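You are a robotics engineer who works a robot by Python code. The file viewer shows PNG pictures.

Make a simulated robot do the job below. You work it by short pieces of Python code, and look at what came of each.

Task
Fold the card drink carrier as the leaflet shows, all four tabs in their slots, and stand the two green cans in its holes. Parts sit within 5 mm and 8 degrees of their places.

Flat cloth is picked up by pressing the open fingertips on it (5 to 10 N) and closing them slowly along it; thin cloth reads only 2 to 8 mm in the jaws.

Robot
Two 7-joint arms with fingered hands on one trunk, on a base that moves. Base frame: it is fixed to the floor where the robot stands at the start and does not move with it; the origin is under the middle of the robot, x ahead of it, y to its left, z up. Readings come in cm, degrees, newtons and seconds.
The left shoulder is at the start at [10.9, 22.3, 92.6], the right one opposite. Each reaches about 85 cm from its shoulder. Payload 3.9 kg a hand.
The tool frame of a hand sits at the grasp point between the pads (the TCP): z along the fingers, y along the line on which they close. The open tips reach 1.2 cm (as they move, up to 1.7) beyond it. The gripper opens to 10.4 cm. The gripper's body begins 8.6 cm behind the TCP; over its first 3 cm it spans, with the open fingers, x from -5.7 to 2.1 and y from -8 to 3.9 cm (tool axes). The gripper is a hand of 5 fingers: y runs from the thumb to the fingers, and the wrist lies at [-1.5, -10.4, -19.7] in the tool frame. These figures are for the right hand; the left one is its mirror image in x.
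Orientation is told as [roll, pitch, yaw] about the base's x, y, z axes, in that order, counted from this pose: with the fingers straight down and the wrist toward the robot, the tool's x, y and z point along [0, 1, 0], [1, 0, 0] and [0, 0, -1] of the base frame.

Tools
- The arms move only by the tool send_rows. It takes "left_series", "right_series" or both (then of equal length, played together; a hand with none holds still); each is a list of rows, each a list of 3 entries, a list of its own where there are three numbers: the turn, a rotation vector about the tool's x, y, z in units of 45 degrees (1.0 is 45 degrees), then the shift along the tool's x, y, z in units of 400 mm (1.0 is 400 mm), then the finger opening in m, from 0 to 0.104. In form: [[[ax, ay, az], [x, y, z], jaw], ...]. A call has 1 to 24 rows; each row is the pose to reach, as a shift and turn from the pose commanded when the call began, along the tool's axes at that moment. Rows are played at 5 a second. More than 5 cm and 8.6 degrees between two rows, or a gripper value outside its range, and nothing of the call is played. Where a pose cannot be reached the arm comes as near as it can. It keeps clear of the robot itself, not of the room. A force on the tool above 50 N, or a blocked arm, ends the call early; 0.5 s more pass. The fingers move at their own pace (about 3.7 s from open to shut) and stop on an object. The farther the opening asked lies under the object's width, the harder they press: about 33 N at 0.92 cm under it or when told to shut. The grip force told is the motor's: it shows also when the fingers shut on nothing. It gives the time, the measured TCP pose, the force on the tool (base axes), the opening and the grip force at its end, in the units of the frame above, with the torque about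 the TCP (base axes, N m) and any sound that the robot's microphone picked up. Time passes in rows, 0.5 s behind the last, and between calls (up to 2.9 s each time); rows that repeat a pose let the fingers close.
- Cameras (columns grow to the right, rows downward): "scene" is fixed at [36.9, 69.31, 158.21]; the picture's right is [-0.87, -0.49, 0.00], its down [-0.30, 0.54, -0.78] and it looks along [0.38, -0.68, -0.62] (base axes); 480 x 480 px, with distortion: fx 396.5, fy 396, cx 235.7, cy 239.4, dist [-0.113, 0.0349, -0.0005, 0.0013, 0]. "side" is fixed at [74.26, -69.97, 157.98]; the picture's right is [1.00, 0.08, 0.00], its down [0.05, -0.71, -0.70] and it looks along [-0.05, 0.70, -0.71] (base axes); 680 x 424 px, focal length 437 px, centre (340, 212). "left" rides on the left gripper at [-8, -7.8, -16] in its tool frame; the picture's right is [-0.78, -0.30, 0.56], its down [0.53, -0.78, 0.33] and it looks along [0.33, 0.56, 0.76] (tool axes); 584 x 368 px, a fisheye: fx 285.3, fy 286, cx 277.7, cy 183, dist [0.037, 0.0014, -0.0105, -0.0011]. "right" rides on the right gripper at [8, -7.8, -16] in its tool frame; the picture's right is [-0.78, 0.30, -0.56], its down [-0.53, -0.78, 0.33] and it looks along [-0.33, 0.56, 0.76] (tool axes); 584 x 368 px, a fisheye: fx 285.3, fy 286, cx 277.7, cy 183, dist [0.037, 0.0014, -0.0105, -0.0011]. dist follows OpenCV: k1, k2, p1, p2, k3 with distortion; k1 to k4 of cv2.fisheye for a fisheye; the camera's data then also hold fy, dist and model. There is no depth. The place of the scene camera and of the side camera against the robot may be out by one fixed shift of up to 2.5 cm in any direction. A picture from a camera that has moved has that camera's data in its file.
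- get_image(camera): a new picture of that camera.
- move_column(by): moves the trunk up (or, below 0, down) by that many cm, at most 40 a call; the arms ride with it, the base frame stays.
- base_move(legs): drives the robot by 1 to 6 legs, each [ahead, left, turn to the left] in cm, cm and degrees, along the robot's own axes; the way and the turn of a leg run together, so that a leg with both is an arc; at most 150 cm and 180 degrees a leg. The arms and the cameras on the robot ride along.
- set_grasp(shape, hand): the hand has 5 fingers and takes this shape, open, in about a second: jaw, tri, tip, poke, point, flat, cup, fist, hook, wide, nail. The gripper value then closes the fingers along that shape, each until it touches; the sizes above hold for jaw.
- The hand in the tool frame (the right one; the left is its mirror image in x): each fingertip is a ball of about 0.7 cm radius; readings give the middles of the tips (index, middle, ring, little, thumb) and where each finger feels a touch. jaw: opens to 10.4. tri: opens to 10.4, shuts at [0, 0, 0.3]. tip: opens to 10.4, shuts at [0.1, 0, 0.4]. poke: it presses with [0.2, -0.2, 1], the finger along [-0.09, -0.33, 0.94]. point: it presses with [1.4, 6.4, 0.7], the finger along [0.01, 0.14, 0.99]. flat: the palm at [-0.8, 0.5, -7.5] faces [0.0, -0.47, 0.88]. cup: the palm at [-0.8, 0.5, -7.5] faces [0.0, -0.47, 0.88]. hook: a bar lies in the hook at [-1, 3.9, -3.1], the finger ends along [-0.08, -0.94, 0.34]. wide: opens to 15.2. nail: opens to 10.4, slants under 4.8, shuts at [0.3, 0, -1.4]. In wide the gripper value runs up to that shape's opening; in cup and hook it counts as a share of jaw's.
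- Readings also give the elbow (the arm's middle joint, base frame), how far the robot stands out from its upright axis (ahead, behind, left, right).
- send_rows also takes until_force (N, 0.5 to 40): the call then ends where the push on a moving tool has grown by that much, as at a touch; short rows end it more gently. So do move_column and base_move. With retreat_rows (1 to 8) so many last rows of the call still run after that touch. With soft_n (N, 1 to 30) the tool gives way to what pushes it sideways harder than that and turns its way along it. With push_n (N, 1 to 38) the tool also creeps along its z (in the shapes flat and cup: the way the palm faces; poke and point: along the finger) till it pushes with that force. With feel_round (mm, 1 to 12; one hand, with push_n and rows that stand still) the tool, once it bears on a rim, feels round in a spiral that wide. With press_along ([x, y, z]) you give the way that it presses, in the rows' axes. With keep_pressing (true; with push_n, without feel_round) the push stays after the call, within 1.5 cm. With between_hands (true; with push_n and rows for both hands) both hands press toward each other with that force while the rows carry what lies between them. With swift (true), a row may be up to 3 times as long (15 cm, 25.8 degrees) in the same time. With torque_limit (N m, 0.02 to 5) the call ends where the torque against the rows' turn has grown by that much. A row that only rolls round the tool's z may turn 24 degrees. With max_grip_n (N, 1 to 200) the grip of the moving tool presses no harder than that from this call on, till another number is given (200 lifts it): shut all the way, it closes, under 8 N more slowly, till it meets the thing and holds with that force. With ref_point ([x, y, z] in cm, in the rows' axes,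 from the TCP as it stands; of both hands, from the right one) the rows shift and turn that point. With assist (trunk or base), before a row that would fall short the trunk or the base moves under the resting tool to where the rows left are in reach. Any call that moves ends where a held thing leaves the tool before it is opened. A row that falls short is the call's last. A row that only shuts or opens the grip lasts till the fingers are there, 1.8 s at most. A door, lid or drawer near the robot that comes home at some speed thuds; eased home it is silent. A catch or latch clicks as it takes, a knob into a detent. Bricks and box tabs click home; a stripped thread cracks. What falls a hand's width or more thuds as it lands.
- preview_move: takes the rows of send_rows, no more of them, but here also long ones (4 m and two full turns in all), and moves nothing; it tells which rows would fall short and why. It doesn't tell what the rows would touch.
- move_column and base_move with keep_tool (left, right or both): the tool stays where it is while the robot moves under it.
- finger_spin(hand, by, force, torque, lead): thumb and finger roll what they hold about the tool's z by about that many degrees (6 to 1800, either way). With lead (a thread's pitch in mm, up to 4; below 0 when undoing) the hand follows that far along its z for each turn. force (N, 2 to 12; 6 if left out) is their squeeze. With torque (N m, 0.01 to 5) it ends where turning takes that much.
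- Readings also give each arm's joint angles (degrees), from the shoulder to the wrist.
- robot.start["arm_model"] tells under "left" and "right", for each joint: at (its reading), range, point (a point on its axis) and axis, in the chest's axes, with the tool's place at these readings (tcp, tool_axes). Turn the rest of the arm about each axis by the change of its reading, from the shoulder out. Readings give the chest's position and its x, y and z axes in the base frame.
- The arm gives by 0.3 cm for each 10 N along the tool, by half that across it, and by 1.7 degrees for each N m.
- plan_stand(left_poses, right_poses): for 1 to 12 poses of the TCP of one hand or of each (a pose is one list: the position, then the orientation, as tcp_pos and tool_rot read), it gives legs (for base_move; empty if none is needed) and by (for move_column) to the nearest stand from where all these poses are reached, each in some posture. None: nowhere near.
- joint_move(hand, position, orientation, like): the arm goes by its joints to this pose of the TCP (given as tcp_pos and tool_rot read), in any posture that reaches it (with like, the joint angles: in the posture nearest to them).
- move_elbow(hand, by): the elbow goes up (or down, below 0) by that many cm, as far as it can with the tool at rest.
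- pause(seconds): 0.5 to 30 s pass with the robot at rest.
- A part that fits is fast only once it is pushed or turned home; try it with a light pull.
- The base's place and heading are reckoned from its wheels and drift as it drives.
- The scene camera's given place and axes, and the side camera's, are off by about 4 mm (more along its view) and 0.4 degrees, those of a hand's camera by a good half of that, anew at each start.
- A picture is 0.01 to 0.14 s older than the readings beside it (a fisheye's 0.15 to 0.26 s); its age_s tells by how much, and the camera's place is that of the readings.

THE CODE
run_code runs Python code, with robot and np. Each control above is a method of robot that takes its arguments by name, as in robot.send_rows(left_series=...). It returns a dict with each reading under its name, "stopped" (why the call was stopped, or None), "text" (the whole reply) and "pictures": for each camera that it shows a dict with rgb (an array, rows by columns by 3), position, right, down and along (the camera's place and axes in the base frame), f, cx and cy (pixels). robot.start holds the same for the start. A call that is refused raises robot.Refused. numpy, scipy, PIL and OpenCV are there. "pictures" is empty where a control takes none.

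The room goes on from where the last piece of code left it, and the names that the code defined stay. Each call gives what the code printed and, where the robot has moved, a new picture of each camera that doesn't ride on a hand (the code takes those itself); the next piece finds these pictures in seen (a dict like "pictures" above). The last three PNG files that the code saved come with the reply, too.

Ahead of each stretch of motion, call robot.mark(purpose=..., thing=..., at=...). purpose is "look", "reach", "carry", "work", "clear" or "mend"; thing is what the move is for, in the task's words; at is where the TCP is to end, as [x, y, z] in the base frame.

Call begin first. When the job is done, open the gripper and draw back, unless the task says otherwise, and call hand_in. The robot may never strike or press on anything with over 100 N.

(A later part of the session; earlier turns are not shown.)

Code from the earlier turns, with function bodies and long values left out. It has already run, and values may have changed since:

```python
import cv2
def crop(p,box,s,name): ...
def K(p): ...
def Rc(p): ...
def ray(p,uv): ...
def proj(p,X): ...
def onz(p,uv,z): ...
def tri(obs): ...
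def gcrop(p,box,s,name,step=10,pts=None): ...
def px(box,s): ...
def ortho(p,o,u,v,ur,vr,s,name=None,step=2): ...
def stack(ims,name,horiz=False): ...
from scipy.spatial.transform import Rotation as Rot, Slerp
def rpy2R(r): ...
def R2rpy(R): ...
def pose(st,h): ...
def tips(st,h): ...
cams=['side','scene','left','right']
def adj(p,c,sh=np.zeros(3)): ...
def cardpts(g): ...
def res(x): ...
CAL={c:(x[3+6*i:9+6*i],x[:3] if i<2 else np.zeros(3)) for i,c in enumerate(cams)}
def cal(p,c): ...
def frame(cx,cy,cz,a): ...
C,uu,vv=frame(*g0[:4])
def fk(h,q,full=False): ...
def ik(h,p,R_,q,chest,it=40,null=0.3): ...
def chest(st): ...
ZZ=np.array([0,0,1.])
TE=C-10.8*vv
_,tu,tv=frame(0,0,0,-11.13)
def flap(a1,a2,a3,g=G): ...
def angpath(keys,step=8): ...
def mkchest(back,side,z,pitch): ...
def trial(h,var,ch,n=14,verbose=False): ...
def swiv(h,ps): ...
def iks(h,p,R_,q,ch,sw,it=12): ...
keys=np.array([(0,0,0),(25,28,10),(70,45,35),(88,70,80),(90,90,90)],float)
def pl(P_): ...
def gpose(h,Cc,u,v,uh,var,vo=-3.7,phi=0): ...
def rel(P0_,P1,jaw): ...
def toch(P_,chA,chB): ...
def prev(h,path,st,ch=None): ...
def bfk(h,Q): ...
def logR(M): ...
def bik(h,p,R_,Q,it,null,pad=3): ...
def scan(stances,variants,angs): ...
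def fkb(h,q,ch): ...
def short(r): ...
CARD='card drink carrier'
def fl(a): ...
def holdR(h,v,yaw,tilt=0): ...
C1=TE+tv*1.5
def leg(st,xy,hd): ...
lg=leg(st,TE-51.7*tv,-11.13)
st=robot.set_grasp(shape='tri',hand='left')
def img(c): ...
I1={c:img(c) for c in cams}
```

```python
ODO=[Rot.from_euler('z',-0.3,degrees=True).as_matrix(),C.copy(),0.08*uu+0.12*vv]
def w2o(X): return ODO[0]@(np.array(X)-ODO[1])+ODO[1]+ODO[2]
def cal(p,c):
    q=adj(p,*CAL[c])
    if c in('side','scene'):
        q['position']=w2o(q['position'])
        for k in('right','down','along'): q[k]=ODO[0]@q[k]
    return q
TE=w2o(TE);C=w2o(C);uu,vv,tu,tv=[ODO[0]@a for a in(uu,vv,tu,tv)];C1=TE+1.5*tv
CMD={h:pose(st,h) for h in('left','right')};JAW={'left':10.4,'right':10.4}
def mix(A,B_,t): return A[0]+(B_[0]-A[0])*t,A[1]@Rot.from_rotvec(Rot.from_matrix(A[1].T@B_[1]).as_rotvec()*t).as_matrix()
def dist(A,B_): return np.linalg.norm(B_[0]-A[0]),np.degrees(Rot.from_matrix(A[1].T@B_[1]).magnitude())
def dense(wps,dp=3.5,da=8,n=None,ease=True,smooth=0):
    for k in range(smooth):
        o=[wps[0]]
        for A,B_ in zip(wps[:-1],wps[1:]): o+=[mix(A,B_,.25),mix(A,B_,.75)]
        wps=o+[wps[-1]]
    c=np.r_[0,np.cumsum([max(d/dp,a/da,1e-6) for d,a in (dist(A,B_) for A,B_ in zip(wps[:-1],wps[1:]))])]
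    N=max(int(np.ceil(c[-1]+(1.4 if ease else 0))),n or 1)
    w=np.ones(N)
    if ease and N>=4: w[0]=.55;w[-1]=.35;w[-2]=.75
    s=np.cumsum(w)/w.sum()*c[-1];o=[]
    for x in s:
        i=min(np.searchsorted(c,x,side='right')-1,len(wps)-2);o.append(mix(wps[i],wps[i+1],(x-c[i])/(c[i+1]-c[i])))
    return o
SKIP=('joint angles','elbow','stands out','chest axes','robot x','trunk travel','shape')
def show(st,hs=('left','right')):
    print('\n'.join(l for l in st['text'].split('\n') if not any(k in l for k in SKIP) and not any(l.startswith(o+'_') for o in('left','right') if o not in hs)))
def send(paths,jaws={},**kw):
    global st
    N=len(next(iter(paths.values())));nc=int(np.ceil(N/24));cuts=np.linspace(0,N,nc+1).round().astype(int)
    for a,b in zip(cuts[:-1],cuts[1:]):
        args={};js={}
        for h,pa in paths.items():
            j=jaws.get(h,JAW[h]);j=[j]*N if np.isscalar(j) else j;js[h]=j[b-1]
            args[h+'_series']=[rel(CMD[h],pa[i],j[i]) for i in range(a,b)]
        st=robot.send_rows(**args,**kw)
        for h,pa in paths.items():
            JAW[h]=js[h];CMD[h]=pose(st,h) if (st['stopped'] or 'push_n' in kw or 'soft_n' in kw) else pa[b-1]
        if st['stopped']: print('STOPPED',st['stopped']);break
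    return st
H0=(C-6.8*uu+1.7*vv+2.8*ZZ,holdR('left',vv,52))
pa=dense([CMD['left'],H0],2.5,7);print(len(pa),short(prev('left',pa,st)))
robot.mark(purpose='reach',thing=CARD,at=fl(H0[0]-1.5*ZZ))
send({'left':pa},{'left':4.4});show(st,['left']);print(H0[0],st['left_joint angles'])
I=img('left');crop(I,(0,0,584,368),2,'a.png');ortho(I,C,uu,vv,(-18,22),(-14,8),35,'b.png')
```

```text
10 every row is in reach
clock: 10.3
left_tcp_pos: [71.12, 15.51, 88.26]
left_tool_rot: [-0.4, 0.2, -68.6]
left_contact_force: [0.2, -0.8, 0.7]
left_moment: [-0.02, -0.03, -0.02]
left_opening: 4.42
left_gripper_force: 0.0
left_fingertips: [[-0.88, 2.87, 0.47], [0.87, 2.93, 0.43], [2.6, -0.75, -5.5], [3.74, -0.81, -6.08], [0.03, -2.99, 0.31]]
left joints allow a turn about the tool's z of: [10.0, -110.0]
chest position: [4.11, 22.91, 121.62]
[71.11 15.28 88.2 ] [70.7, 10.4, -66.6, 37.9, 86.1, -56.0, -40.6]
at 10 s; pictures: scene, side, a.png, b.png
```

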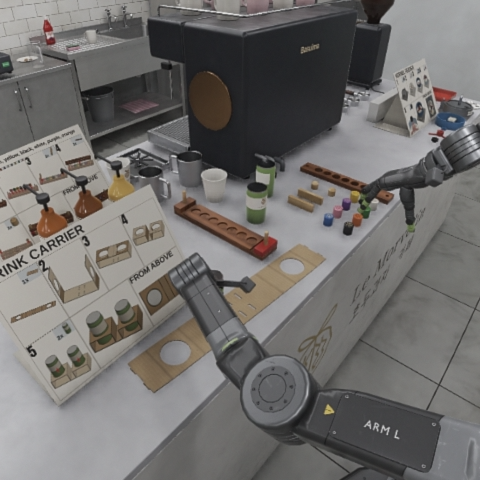

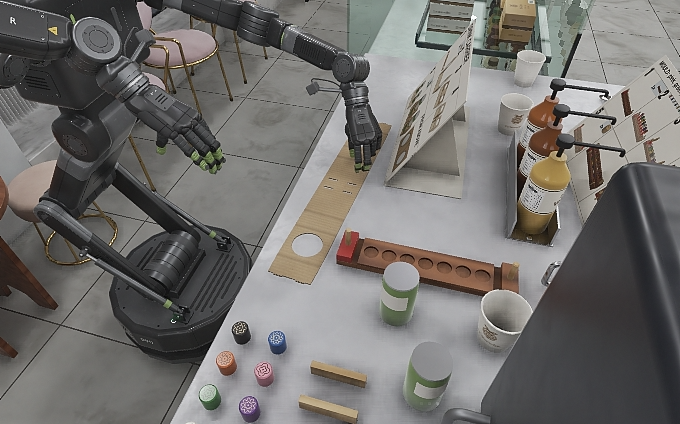

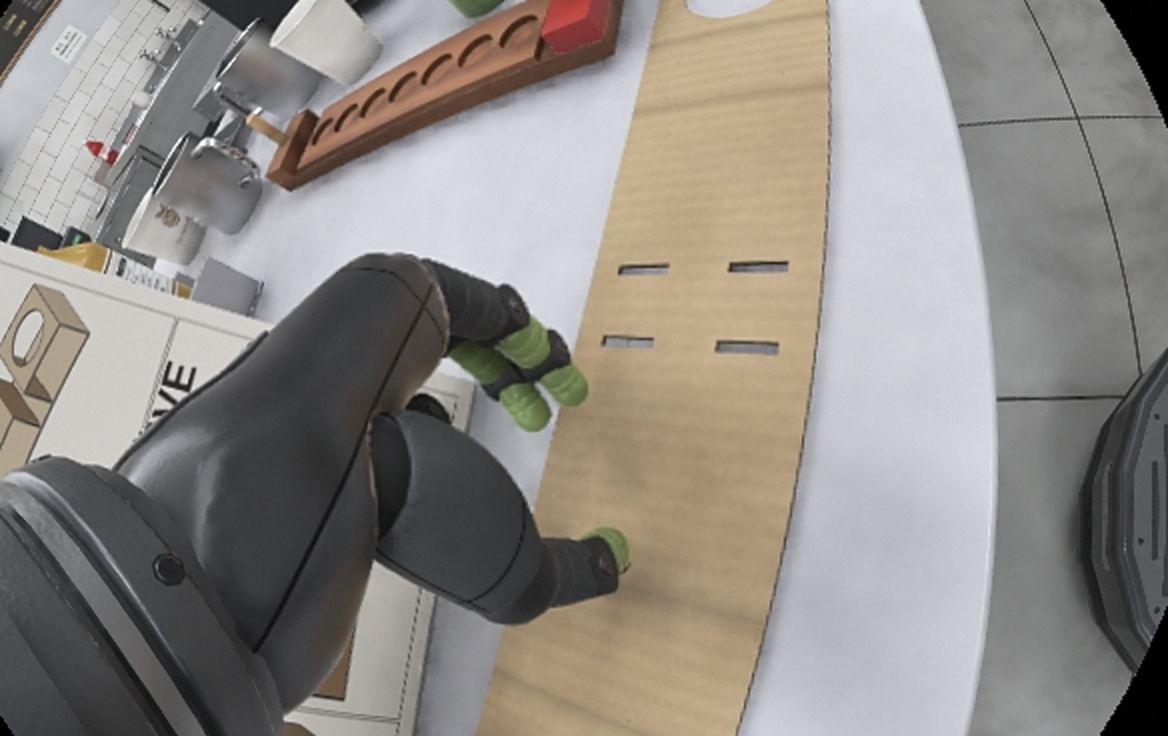

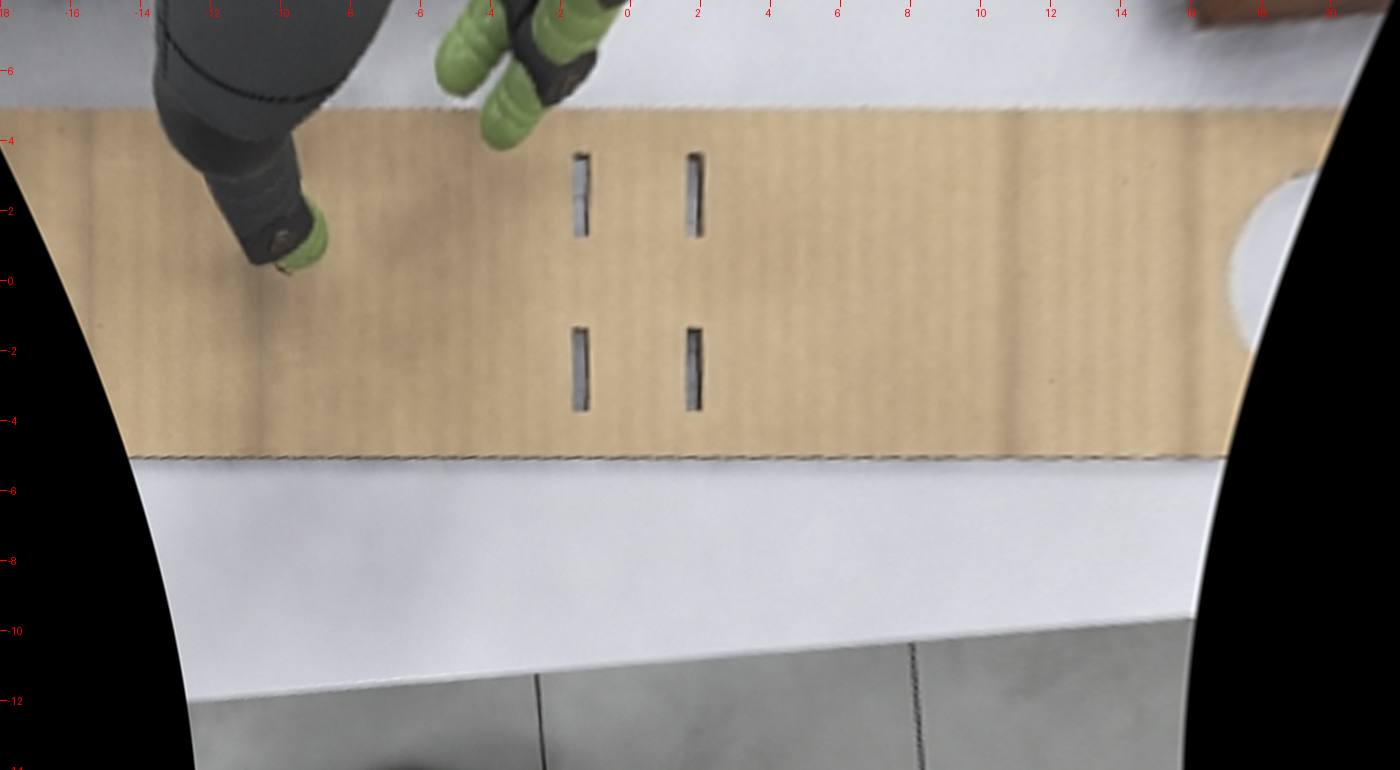

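```python
I2=I
def trot(R_,rv): return R_@Rot.from_rotvec(np.radians(rv)).as_matrix()
H1=(C-6.4*uu+1.7*vv+0.4*ZZ,trot(holdR('left',vv,52),[-1.2,0,0]))
robot.mark(purpose='reach',thing=CARD,at=fl(H1[0]+.7*ZZ))
send({'left':dense([CMD['left'],H1],.22,7,ease=False)},until_force=4);show(st,['left'])
def loc(X,Cc=None,u=None,v=None):
    return (np.array(X)-(C if Cc is None else Cc))@np.array([uu if u is None else u,vv if v is None else v,ZZ]).T
print(loc(tips(st,'left')))
```

```text
STOPPED stopped in row 12 (left hand): the force on the tool changed by as much as was asked; the commanded pose now lies on the row's line, as far along as the tool got
clock: 13.1
left_tcp_pos: [71.19, 15.17, 86.51]
left_tool_rot: [-0.3, -0.8, -68.4]
left_contact_force: [-0.1, -0.5, 1.2]
left_moment: [0.03, 0.04, -0.02]
left_opening: 4.45
left_gripper_force: 0.1
left_fingertips: [[-0.88, 2.87, 0.47], [0.87, 2.93, 0.43], [2.6, -0.75, -5.5], [3.74, -0.81, -6.08], [0.03, -2.99, 0.31]]
left_touch: [-, -, -, -, [-0.36, -3.39, 1.24]]
left joints allow a turn about the tool's z of: [10.0, -110.0]
chest position: [4.12, 22.9, 121.62]
stopped in row 12 (left hand): the force on the tool changed by as much as was asked; the commanded pose now lies on the row's line, as far along as the tool got
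[[-3.9   2.88  0.68]
 [-4.93  4.3   0.71]
 [-8.98  3.37  6.58]
 [-9.74  4.23  7.16]
 [-9.09 -0.01  0.76]]
at 13 s; pictures: scene, side
```

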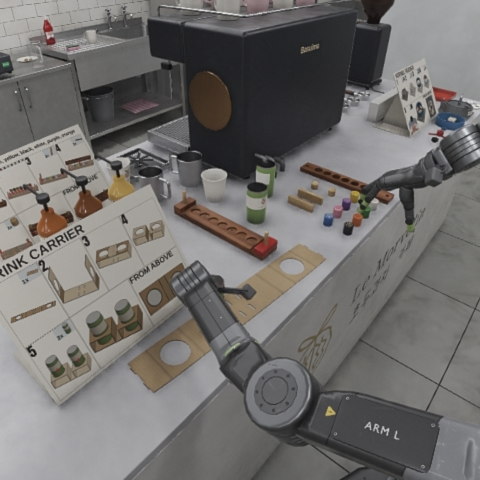

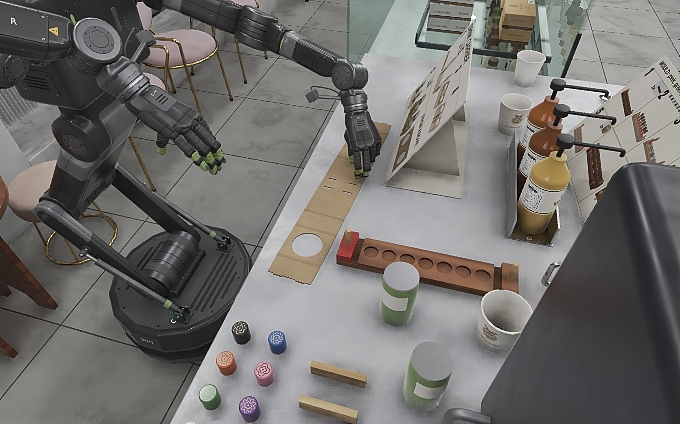

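```python
C=C+0.25*uu+0.04*vv;C[2]=85.23;TE=TE-0.22*tv;TE[2]=85.23;C1=TE+1.45*tv
A=(CMD['left'][0]-0.18*ZZ,trot(holdR('left',vv,52),[0.7,0,0]))
robot.mark(purpose='work',thing=CARD,at=fl(C1+(A[0]-C)))
send({'left':[mix(CMD['left'],A,.6),A,A]},push_n=6);show(st,['left'])
Mz=np.array([tu,tv,ZZ]).T@np.array([uu,vv,ZZ])
A=CMD['left'];Hend=(C1+Mz@(A[0]-C),Mz@A[1]);Hstart=A
send({'left':dense([A,mix(A,Hend,.6)],.7,7)},push_n=6);show(st,['left'])
I=img('left');ortho(I,C1,tu,tv,(-18,22),(-6,16),35,'b.png')
```

```text
clock: 14.2
left_tcp_pos: [71.16, 15.03, 86.44]
left_tool_rot: [0.1, 0.4, -68.4]
left_contact_force: [0.5, -0.4, 5.3]
left_moment: [-0.13, 0.02, 0.02]
left_opening: 4.37
left_gripper_force: 0.0
left_fingertips: [[-0.82, 2.94, 0.33], [0.87, 2.93, 0.43], [2.6, -0.75, -5.5], [3.74, -0.81, -6.08], [0.06, -2.86, 0.23]]
left_touch: [[-1.32, 3.01, 1.12], -, -, -, -]
left joints allow a turn about the tool's z of: [10.0, -110.0]
chest position: [4.04, 22.92, 121.62]
clock: 17.0
left_tcp_pos: [65.42, 17.12, 86.49]
left_tool_rot: [0.5, -0.4, -65.2]
left_contact_force: [2.0, 0.2, 5.9]
left_moment: [-0.16, -0.03, 0.04]
left_opening: 4.34
left_gripper_force: 0.1
left_fingertips: [[-0.91, 2.86, 0.38], [0.87, 2.93, 0.43], [2.6, -0.75, -5.5], [3.74, -0.81, -6.08], [0.01, -3.01, 0.33]]
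left_touch: [[-1.37, 3.08, 1.2], -, -, -, -]
left joints allow a turn about the tool's z of: [40.0, -140.0]
chest position: [4.06, 22.94, 121.62]
at 17 s; pictures: scene, side, b.png
```

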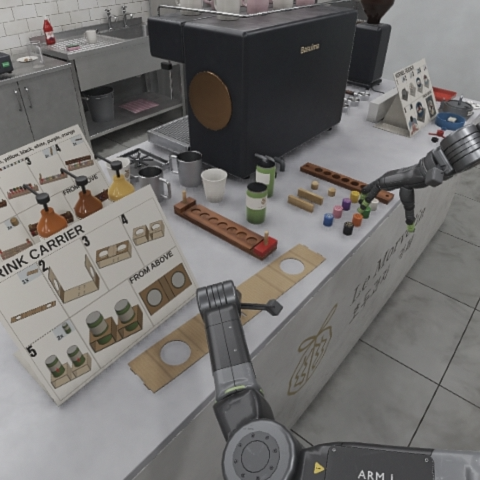

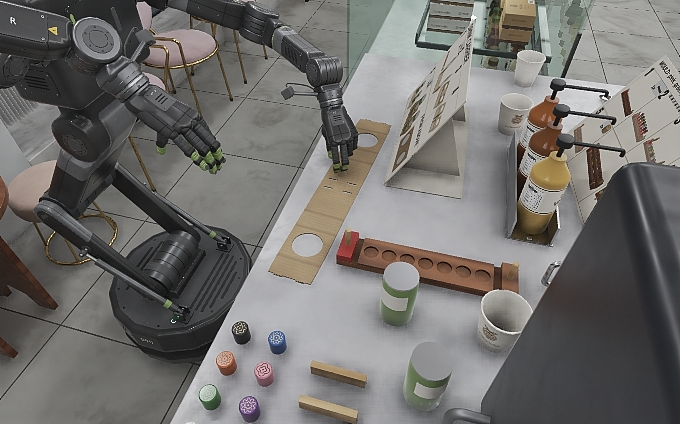

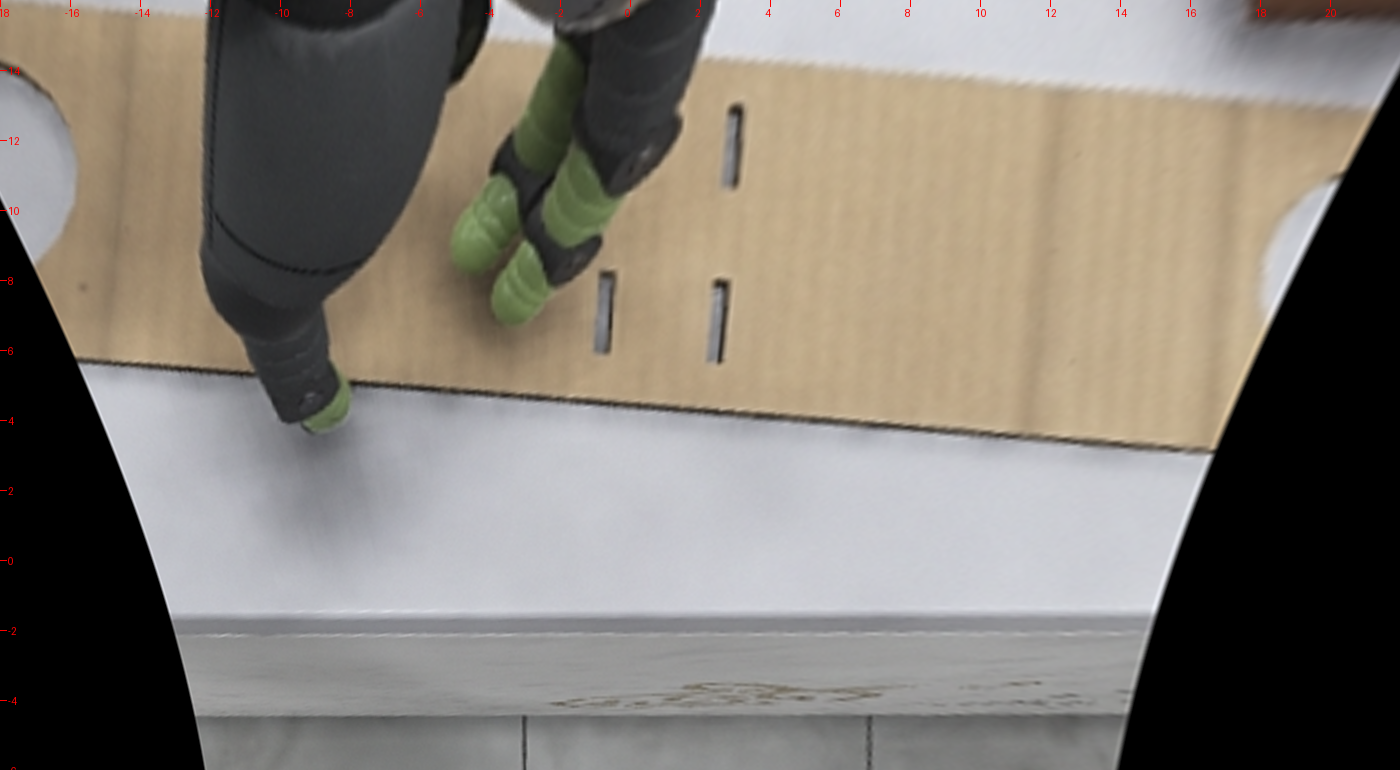

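```python
I3=I
Rf=holdR('left',vv,65)
tgt=C-4.8*uu+2.0*vv
A=CMD['left'];Hf=(tgt-Rf@np.array([0,10.4,-2.0])+5.2*ZZ,Rf);print(loc(Hf[0]))
robot.mark(purpose='mend',thing=CARD,at=fl(Hf[0]-4.4*ZZ))
pa=dense([A,(A[0]+1.8*ZZ,A[1]),Hf],2,7,smooth=1);print(short(prev('left',pa,st)))
send({'left':pa})
st=robot.set_grasp(shape='flat',hand='left');show(st,['left']);JAW['left']=10.4
print(loc(tips(st,'left')))
I=img('left');crop(I,(0,0,584,368),2,'a.png')
```

```text
[-14.23  -2.4    3.2 ]
every row is in reach
clock: 20.3
left_tcp_pos: [69.16, 23.39, 87.99]
left_tool_rot: [-0.6, 0.6, -81.5]
left_contact_force: [-1.0, -0.4, 0.2]
left_moment: [0.03, -0.01, 0.01]
left_opening: 9.61
left_gripper_force: 0.1
left_fingertips: [[-1.25, 9.4, -2.17], [1.13, 10.22, -1.64], [3.2, 9.0, -1.63], [5.64, 6.81, -2.89], [-4.61, 5.33, -4.55]]
chest position: [4.11, 22.95, 121.62]
[[ -5.22   0.35   4.84]
 [ -5.48   2.85   4.28]
 [ -7.45   4.21   4.26]
 [-10.46   5.52   5.52]
 [ -7.48  -4.37   7.3 ]]
at 20 s; pictures: scene, side, a.png
```

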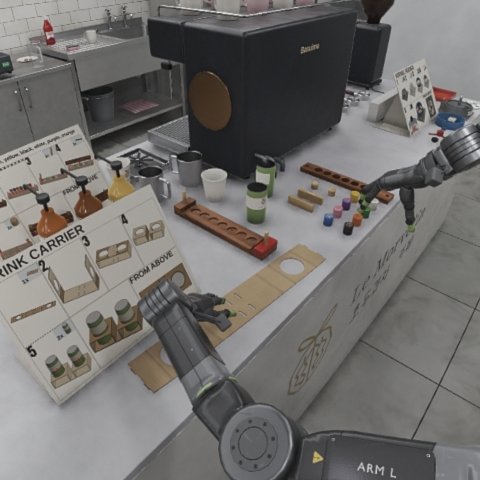

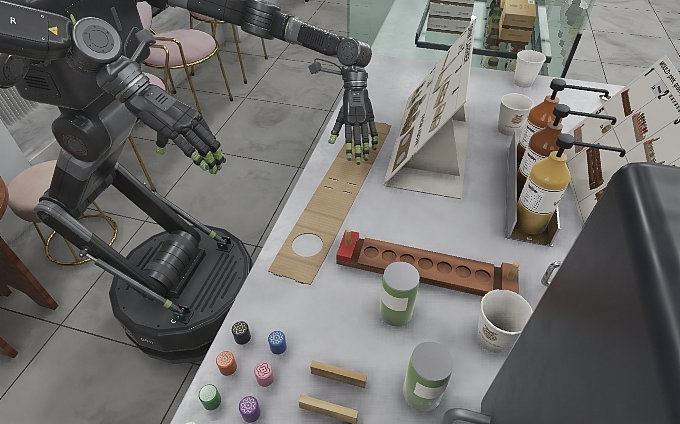

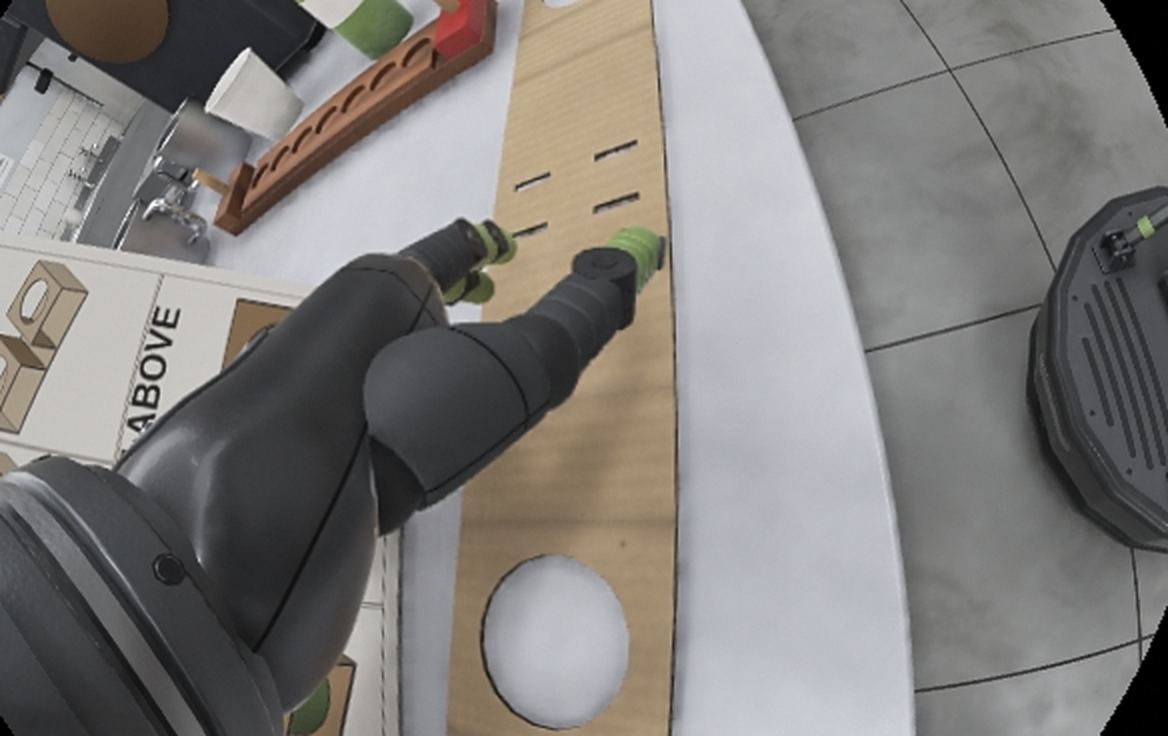

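```python
I4=I
def align(R_,a,b):
    a=R_@a;a=a/np.linalg.norm(a);w=np.cross(a,b);s=np.linalg.norm(w)
    return Rot.from_rotvec(w/max(s,1e-9)*np.arctan2(s,a@b)).as_matrix()@R_
FT=np.array(st['left_fingertips']);dn=np.cross(FT[1]-FT[0],FT[2]-FT[0]);dn*=np.sign(dn[2])/np.linalg.norm(dn)
Rf2=align(Rf,dn,-ZZ);cen=FT[:3].mean(0)
Hf2=(C-5.9*uu+2.25*vv+0.7*ZZ-Rf2@cen,Rf2);print(loc(Hf2[0]+FT@Rf2.T))
def down(h): return [float(a) for a in CMD[h][1].T@(-ZZ)]
robot.mark(purpose='reach',thing=CARD,at=fl(Hf2[0]))
send({'left':dense([CMD['left'],(Hf2[0]+1.2*ZZ,Rf2),(Hf2[0]-0.05*ZZ,Rf2)],.9,6)})
send({'left':[CMD['left']]*3},push_n=6,press_along=down('left'));show(st,['left']);print(loc(tips(st,'left')))
A=CMD['left'];Hend=(C1+Mz@(A[0]-C),Mz@A[1]);Hstart=A
I5=img('left')
robot.mark(purpose='work',thing=CARD,at=fl(Hend[0]))
send({'left':dense([A,mix(A,Hend,.4)],.7,7)},push_n=6,press_along=down('left'));show(st,['left'])
I=img('left');stack([ortho(a,C1,tu,tv,(-26,22),(-4,18),30) for a in(I5,I)],'b.png')
```

```text
[[ -5.09   0.09   0.7 ]
 [ -5.31   2.65   0.7 ]
 [ -7.29   4.01   0.7 ]
 [-10.48   5.04   1.76]
 [ -7.6   -5.05   1.62]]
clock: 24.0
left_tcp_pos: [69.14, 22.86, 81.34]
left_tool_rot: [7.5, -12.9, -82.3]
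left_contact_force: [0.6, 2.0, 3.8]
left_mean force: [0.37, 0.55, 3.13]
left_moment: [-0.39, -0.02, 0.02]
left_opening: 0.0
left_gripper_force: 0.0
left_fingertips: [[-1.1, 9.69, -2.59], [1.15, 10.77, -2.07], [3.23, 9.63, -2.32], [5.52, 7.41, -3.53], [-4.04, 5.57, -4.71]]
left_touch: [[-1.17, 9.62, -2.11], [1.0, 10.57, -1.49], -, -, -]
left joints allow a turn about the tool's z of: [20.0, -20.0]
chest position: [4.04, 22.99, 121.62]
[[ -5.05  -0.04   0.64]
 [ -4.98   2.51   0.66]
 [ -6.93   3.86   0.91]
 [-10.07   4.77   1.88]
 [ -7.77  -4.75   1.39]]
clock: 26.0
left_tcp_pos: [65.14, 24.14, 81.33]
left_tool_rot: [7.6, -13.3, -80.1]
left_contact_force: [1.9, -0.7, 6.5]
left_moment: [-0.56, 0.0, 0.23]
left_opening: 0.0
left_gripper_force: 0.2
left_fingertips: [[-1.21, 9.69, -2.47], [1.09, 10.75, -2.03], [3.23, 9.63, -2.32], [5.52, 7.41, -3.53], [-4.04, 5.57, -4.71]]
left_touch: [[-1.32, 9.61, -1.95], [1.05, 10.53, -1.41], -, -, -]
left joints allow a turn about the tool's z of: [60.0, -210.0]
chest position: [4.02, 22.94, 121.72]
at 26 s; pictures: scene, side, b.png
```

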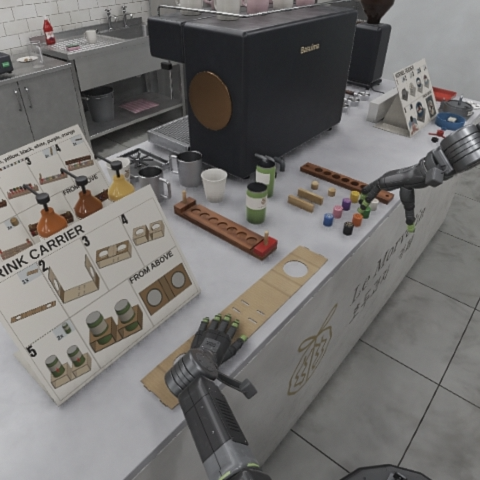

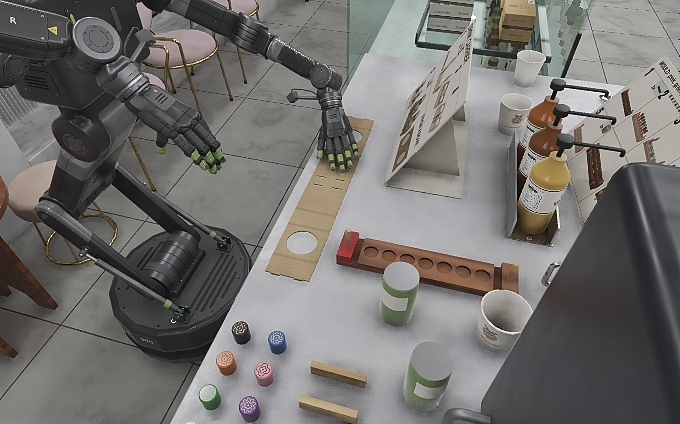

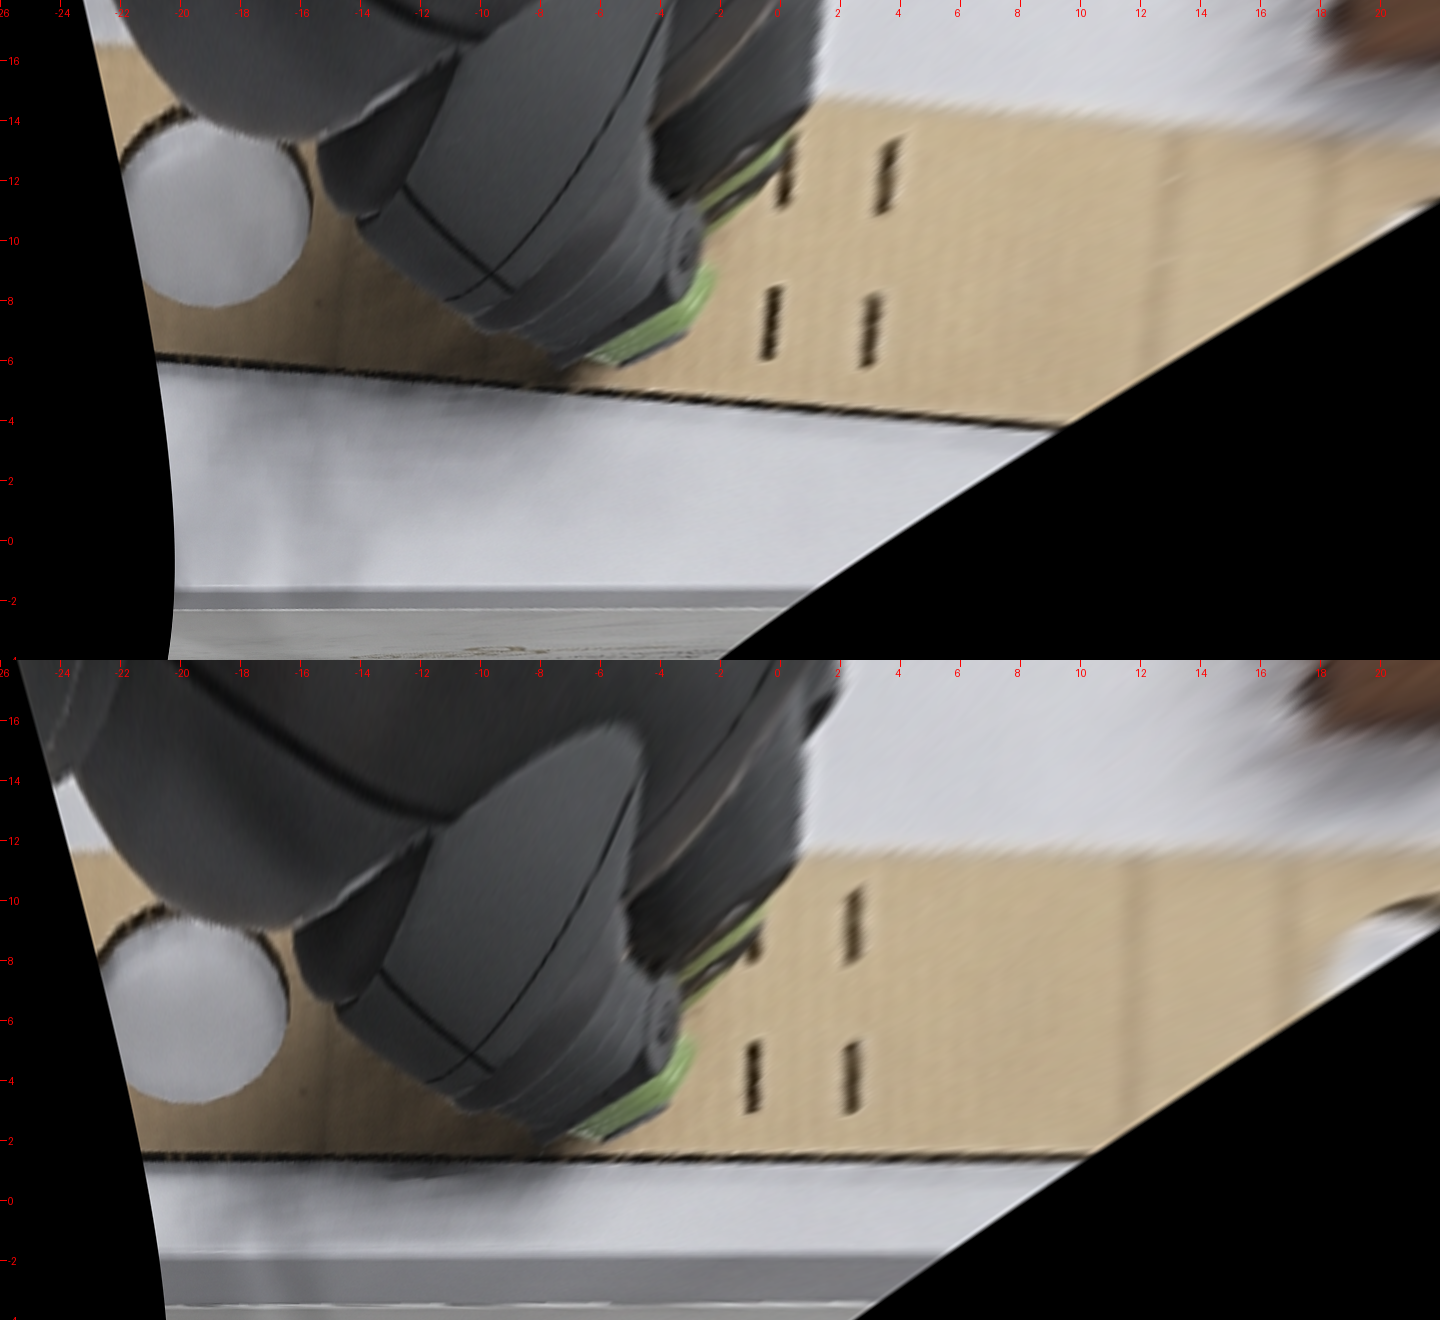

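```python
def about(P_,c,deg,shift=np.zeros(3),ax=ZZ):
    M=Rot.from_rotvec(np.radians(deg)*ax).as_matrix();return c+M@(P_[0]-c)+shift,M@P_[1]
def brown(p,Cc,u,v,us,vs):
    U,V=np.meshgrid(us,vs);X=Cc+U[...,None]*u+V[...,None]*v
    uv=proj(p,X.reshape(-1,3)).reshape(len(vs),len(us),2).astype(np.float32)
    return cv2.remap(p['rgb'].astype(np.float32),uv[...,0],uv[...,1],cv2.INTER_LINEAR)
def faredge(p,us):
    vs=np.arange(0,17,.05);o=[]
    for u0 in us:
        a=brown(p,C1,tu,tv,np.arange(u0-1,u0+1,.1),vs).mean(1);m=(a[:,0]-a[:,2])>25
        k=np.where(m[:int(13.5/.05)])[0]
        if len(k)==0: continue
        k=k[-1];g=np.gradient(a[:,2]);lo=max(k-12,0);w=np.maximum(g[lo:k+13],0)**2;o.append((u0,(vs[lo:k+13]*w).sum()/w.sum()))
    o=np.array(o);f=np.polyfit(o[:,0],o[:,1],1);return np.degrees(np.arctan(f[0])),f[1]-4.95,np.abs(np.polyval(f,o[:,0])-o[:,1]).max()
print(faredge(img('side'),range(2,24,2)))
A=CMD['left'];c=tips(st,'left')[:2].mean(0)
send({'left':dense([A,about(A,c,-1.5,-3.6*tv-0.3*tu)],.7,7)},push_n=10,press_along=down('left'));show(st,['left'])
I=img('side');print(faredge(I,range(2,24,2)))
stack([ortho(a,C1,tu,tv,(-34,34),(-7,12),22) for a in(I,img('scene'),img('right'))],'b.png')
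```

```text
(np.float64(-0.3384089759735118), np.float64(6.594945567716972), np.float64(0.023743212655046975))
clock: 28.0
left_tcp_pos: [62.08, 25.02, 81.19]
left_tool_rot: [7.6, -14.0, -81.1]
left_contact_force: [4.8, -1.9, 8.7]
left_moment: [-0.77, 0.07, 0.41]
left_opening: 9.59
left_gripper_force: 0.0
left_fingertips: [[-1.14, 9.69, -2.62], [1.09, 10.75, -2.03], [3.23, 9.63, -2.32], [5.52, 7.41, -3.53], [-4.04, 5.57, -4.71]]
left_touch: [[-1.27, 9.63, -2.05], [0.95, 10.63, -1.52], -, -, -]
left joints allow a turn about the tool's z of: [120.0, -240.0]
chest position: [4.0, 22.92, 121.72]
(np.float64(0.7300383461070753), np.float64(3.437758411147743), np.float64(0.024758108401748302))
at 28 s; pictures: scene, side, b.png
```

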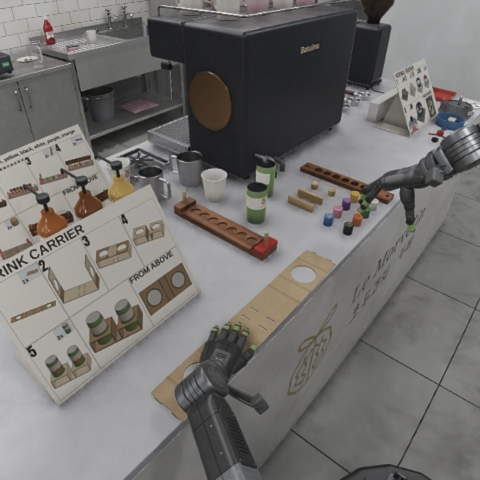

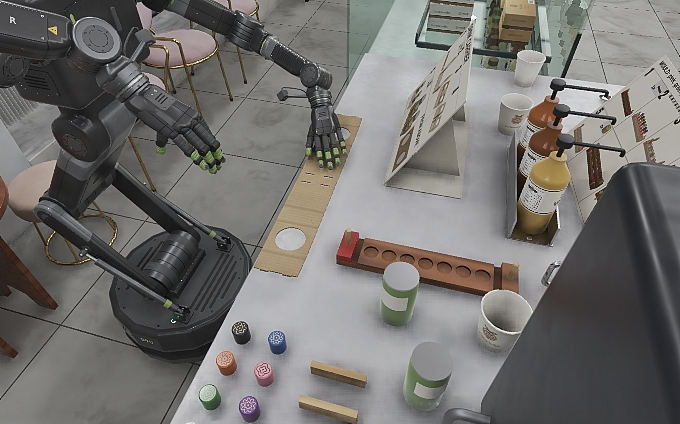

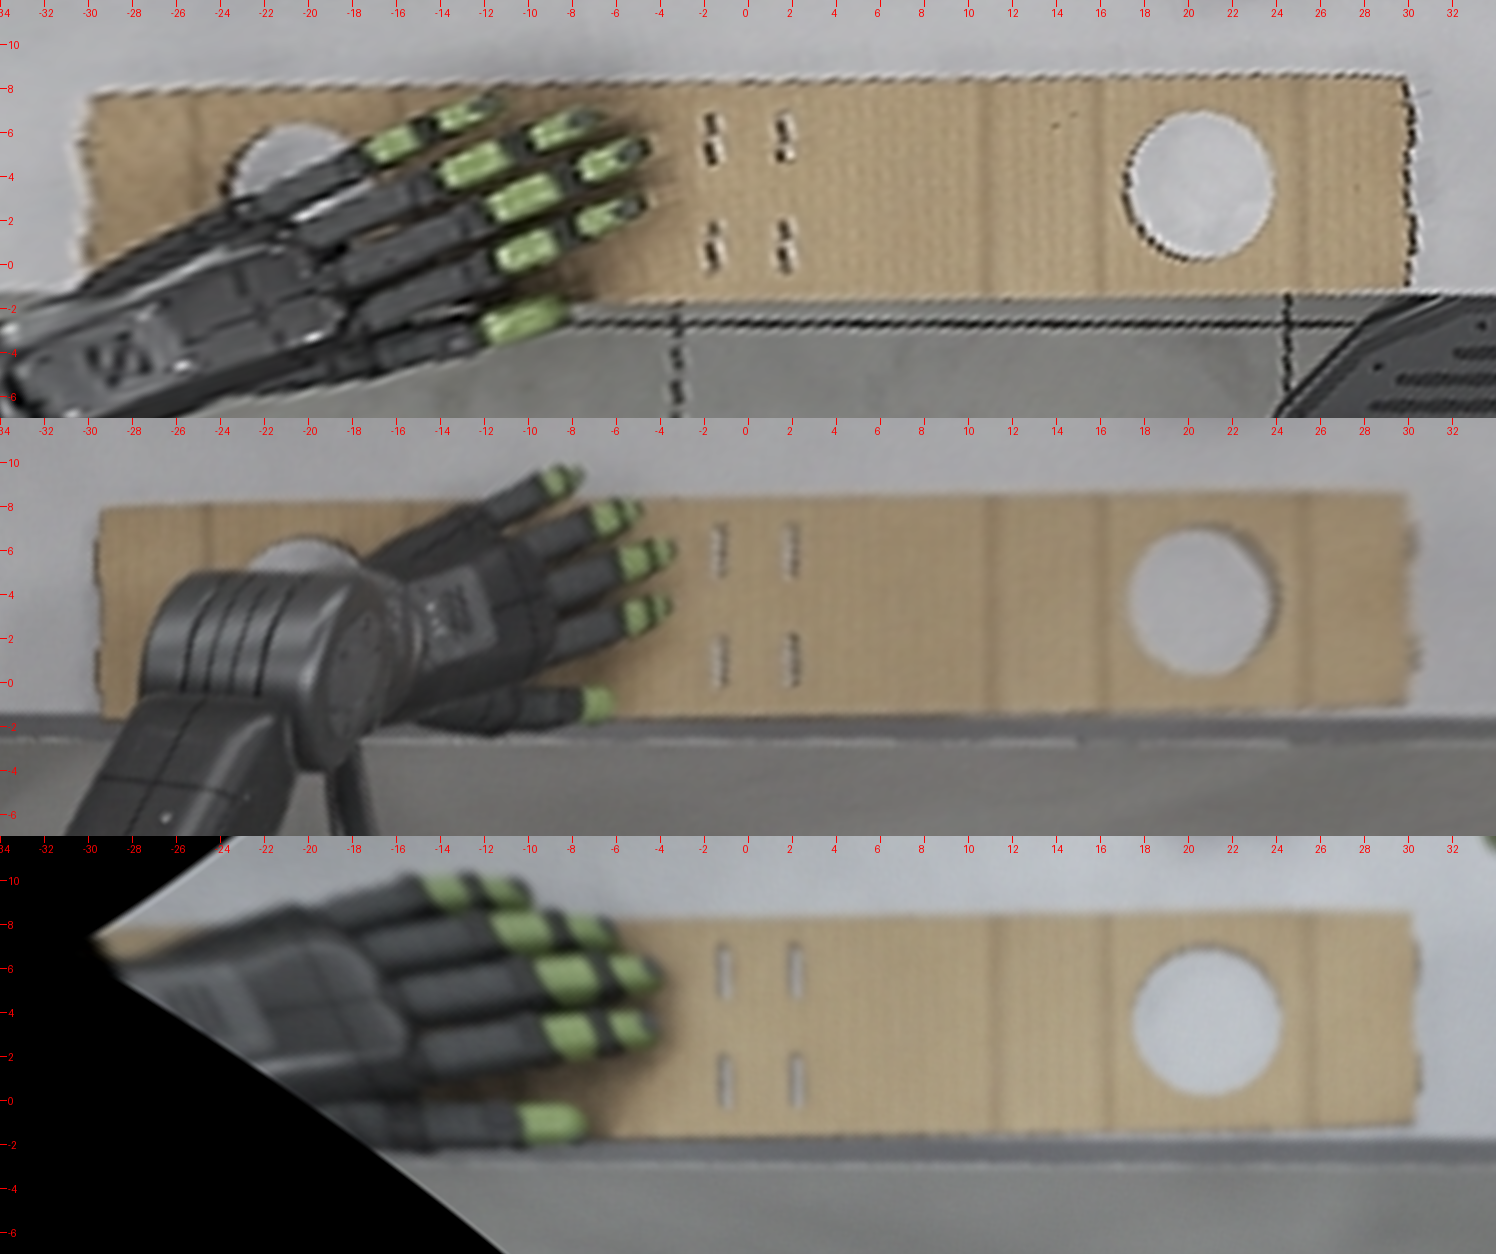

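```python
A=CMD['left'];c=tips(st,'left')[:2].mean(0)
send({'left':dense([A,about(A,c,-3.6,-3.45*tv)],.7,7)},push_n=10,press_along=down('left'),keep_pressing=True);show(st,['left'])
I=img('side');print(faredge(I,range(2,24,2)))
stack([ortho(a,C1,tu,tv,(-34,34),(-8,8),22) for a in(I,img('scene'),img('right'),img('left'))],'b.png')
```

```text
clock: 29.7
left_tcp_pos: [59.26, 25.7, 81.18]
left_tool_rot: [7.3, -14.3, -84.1]
left_contact_force: [3.7, -1.7, 9.5]
left_still pressing with: 10
left_moment: [-0.82, 0.12, 0.41]
left_opening: 9.59
left_gripper_force: 0.0
left_fingertips: [[-1.07, 9.63, -2.5], [1.12, 10.67, -1.95], [3.23, 9.63, -2.32], [5.52, 7.41, -3.53], [-4.04, 5.57, -4.71]]
left_touch: [[-1.14, 9.5, -1.96], [1.0, 10.54, -1.46], -, -, -]
left joints allow a turn about the tool's z of: [140.0, -170.0]
chest position: [3.99, 22.94, 121.72]
(np.float64(-1.6537917533378326), np.float64(0.0060581386468294696), np.float64(0.021930516808064127))
at 30 s; pictures: scene, side, b.png
```

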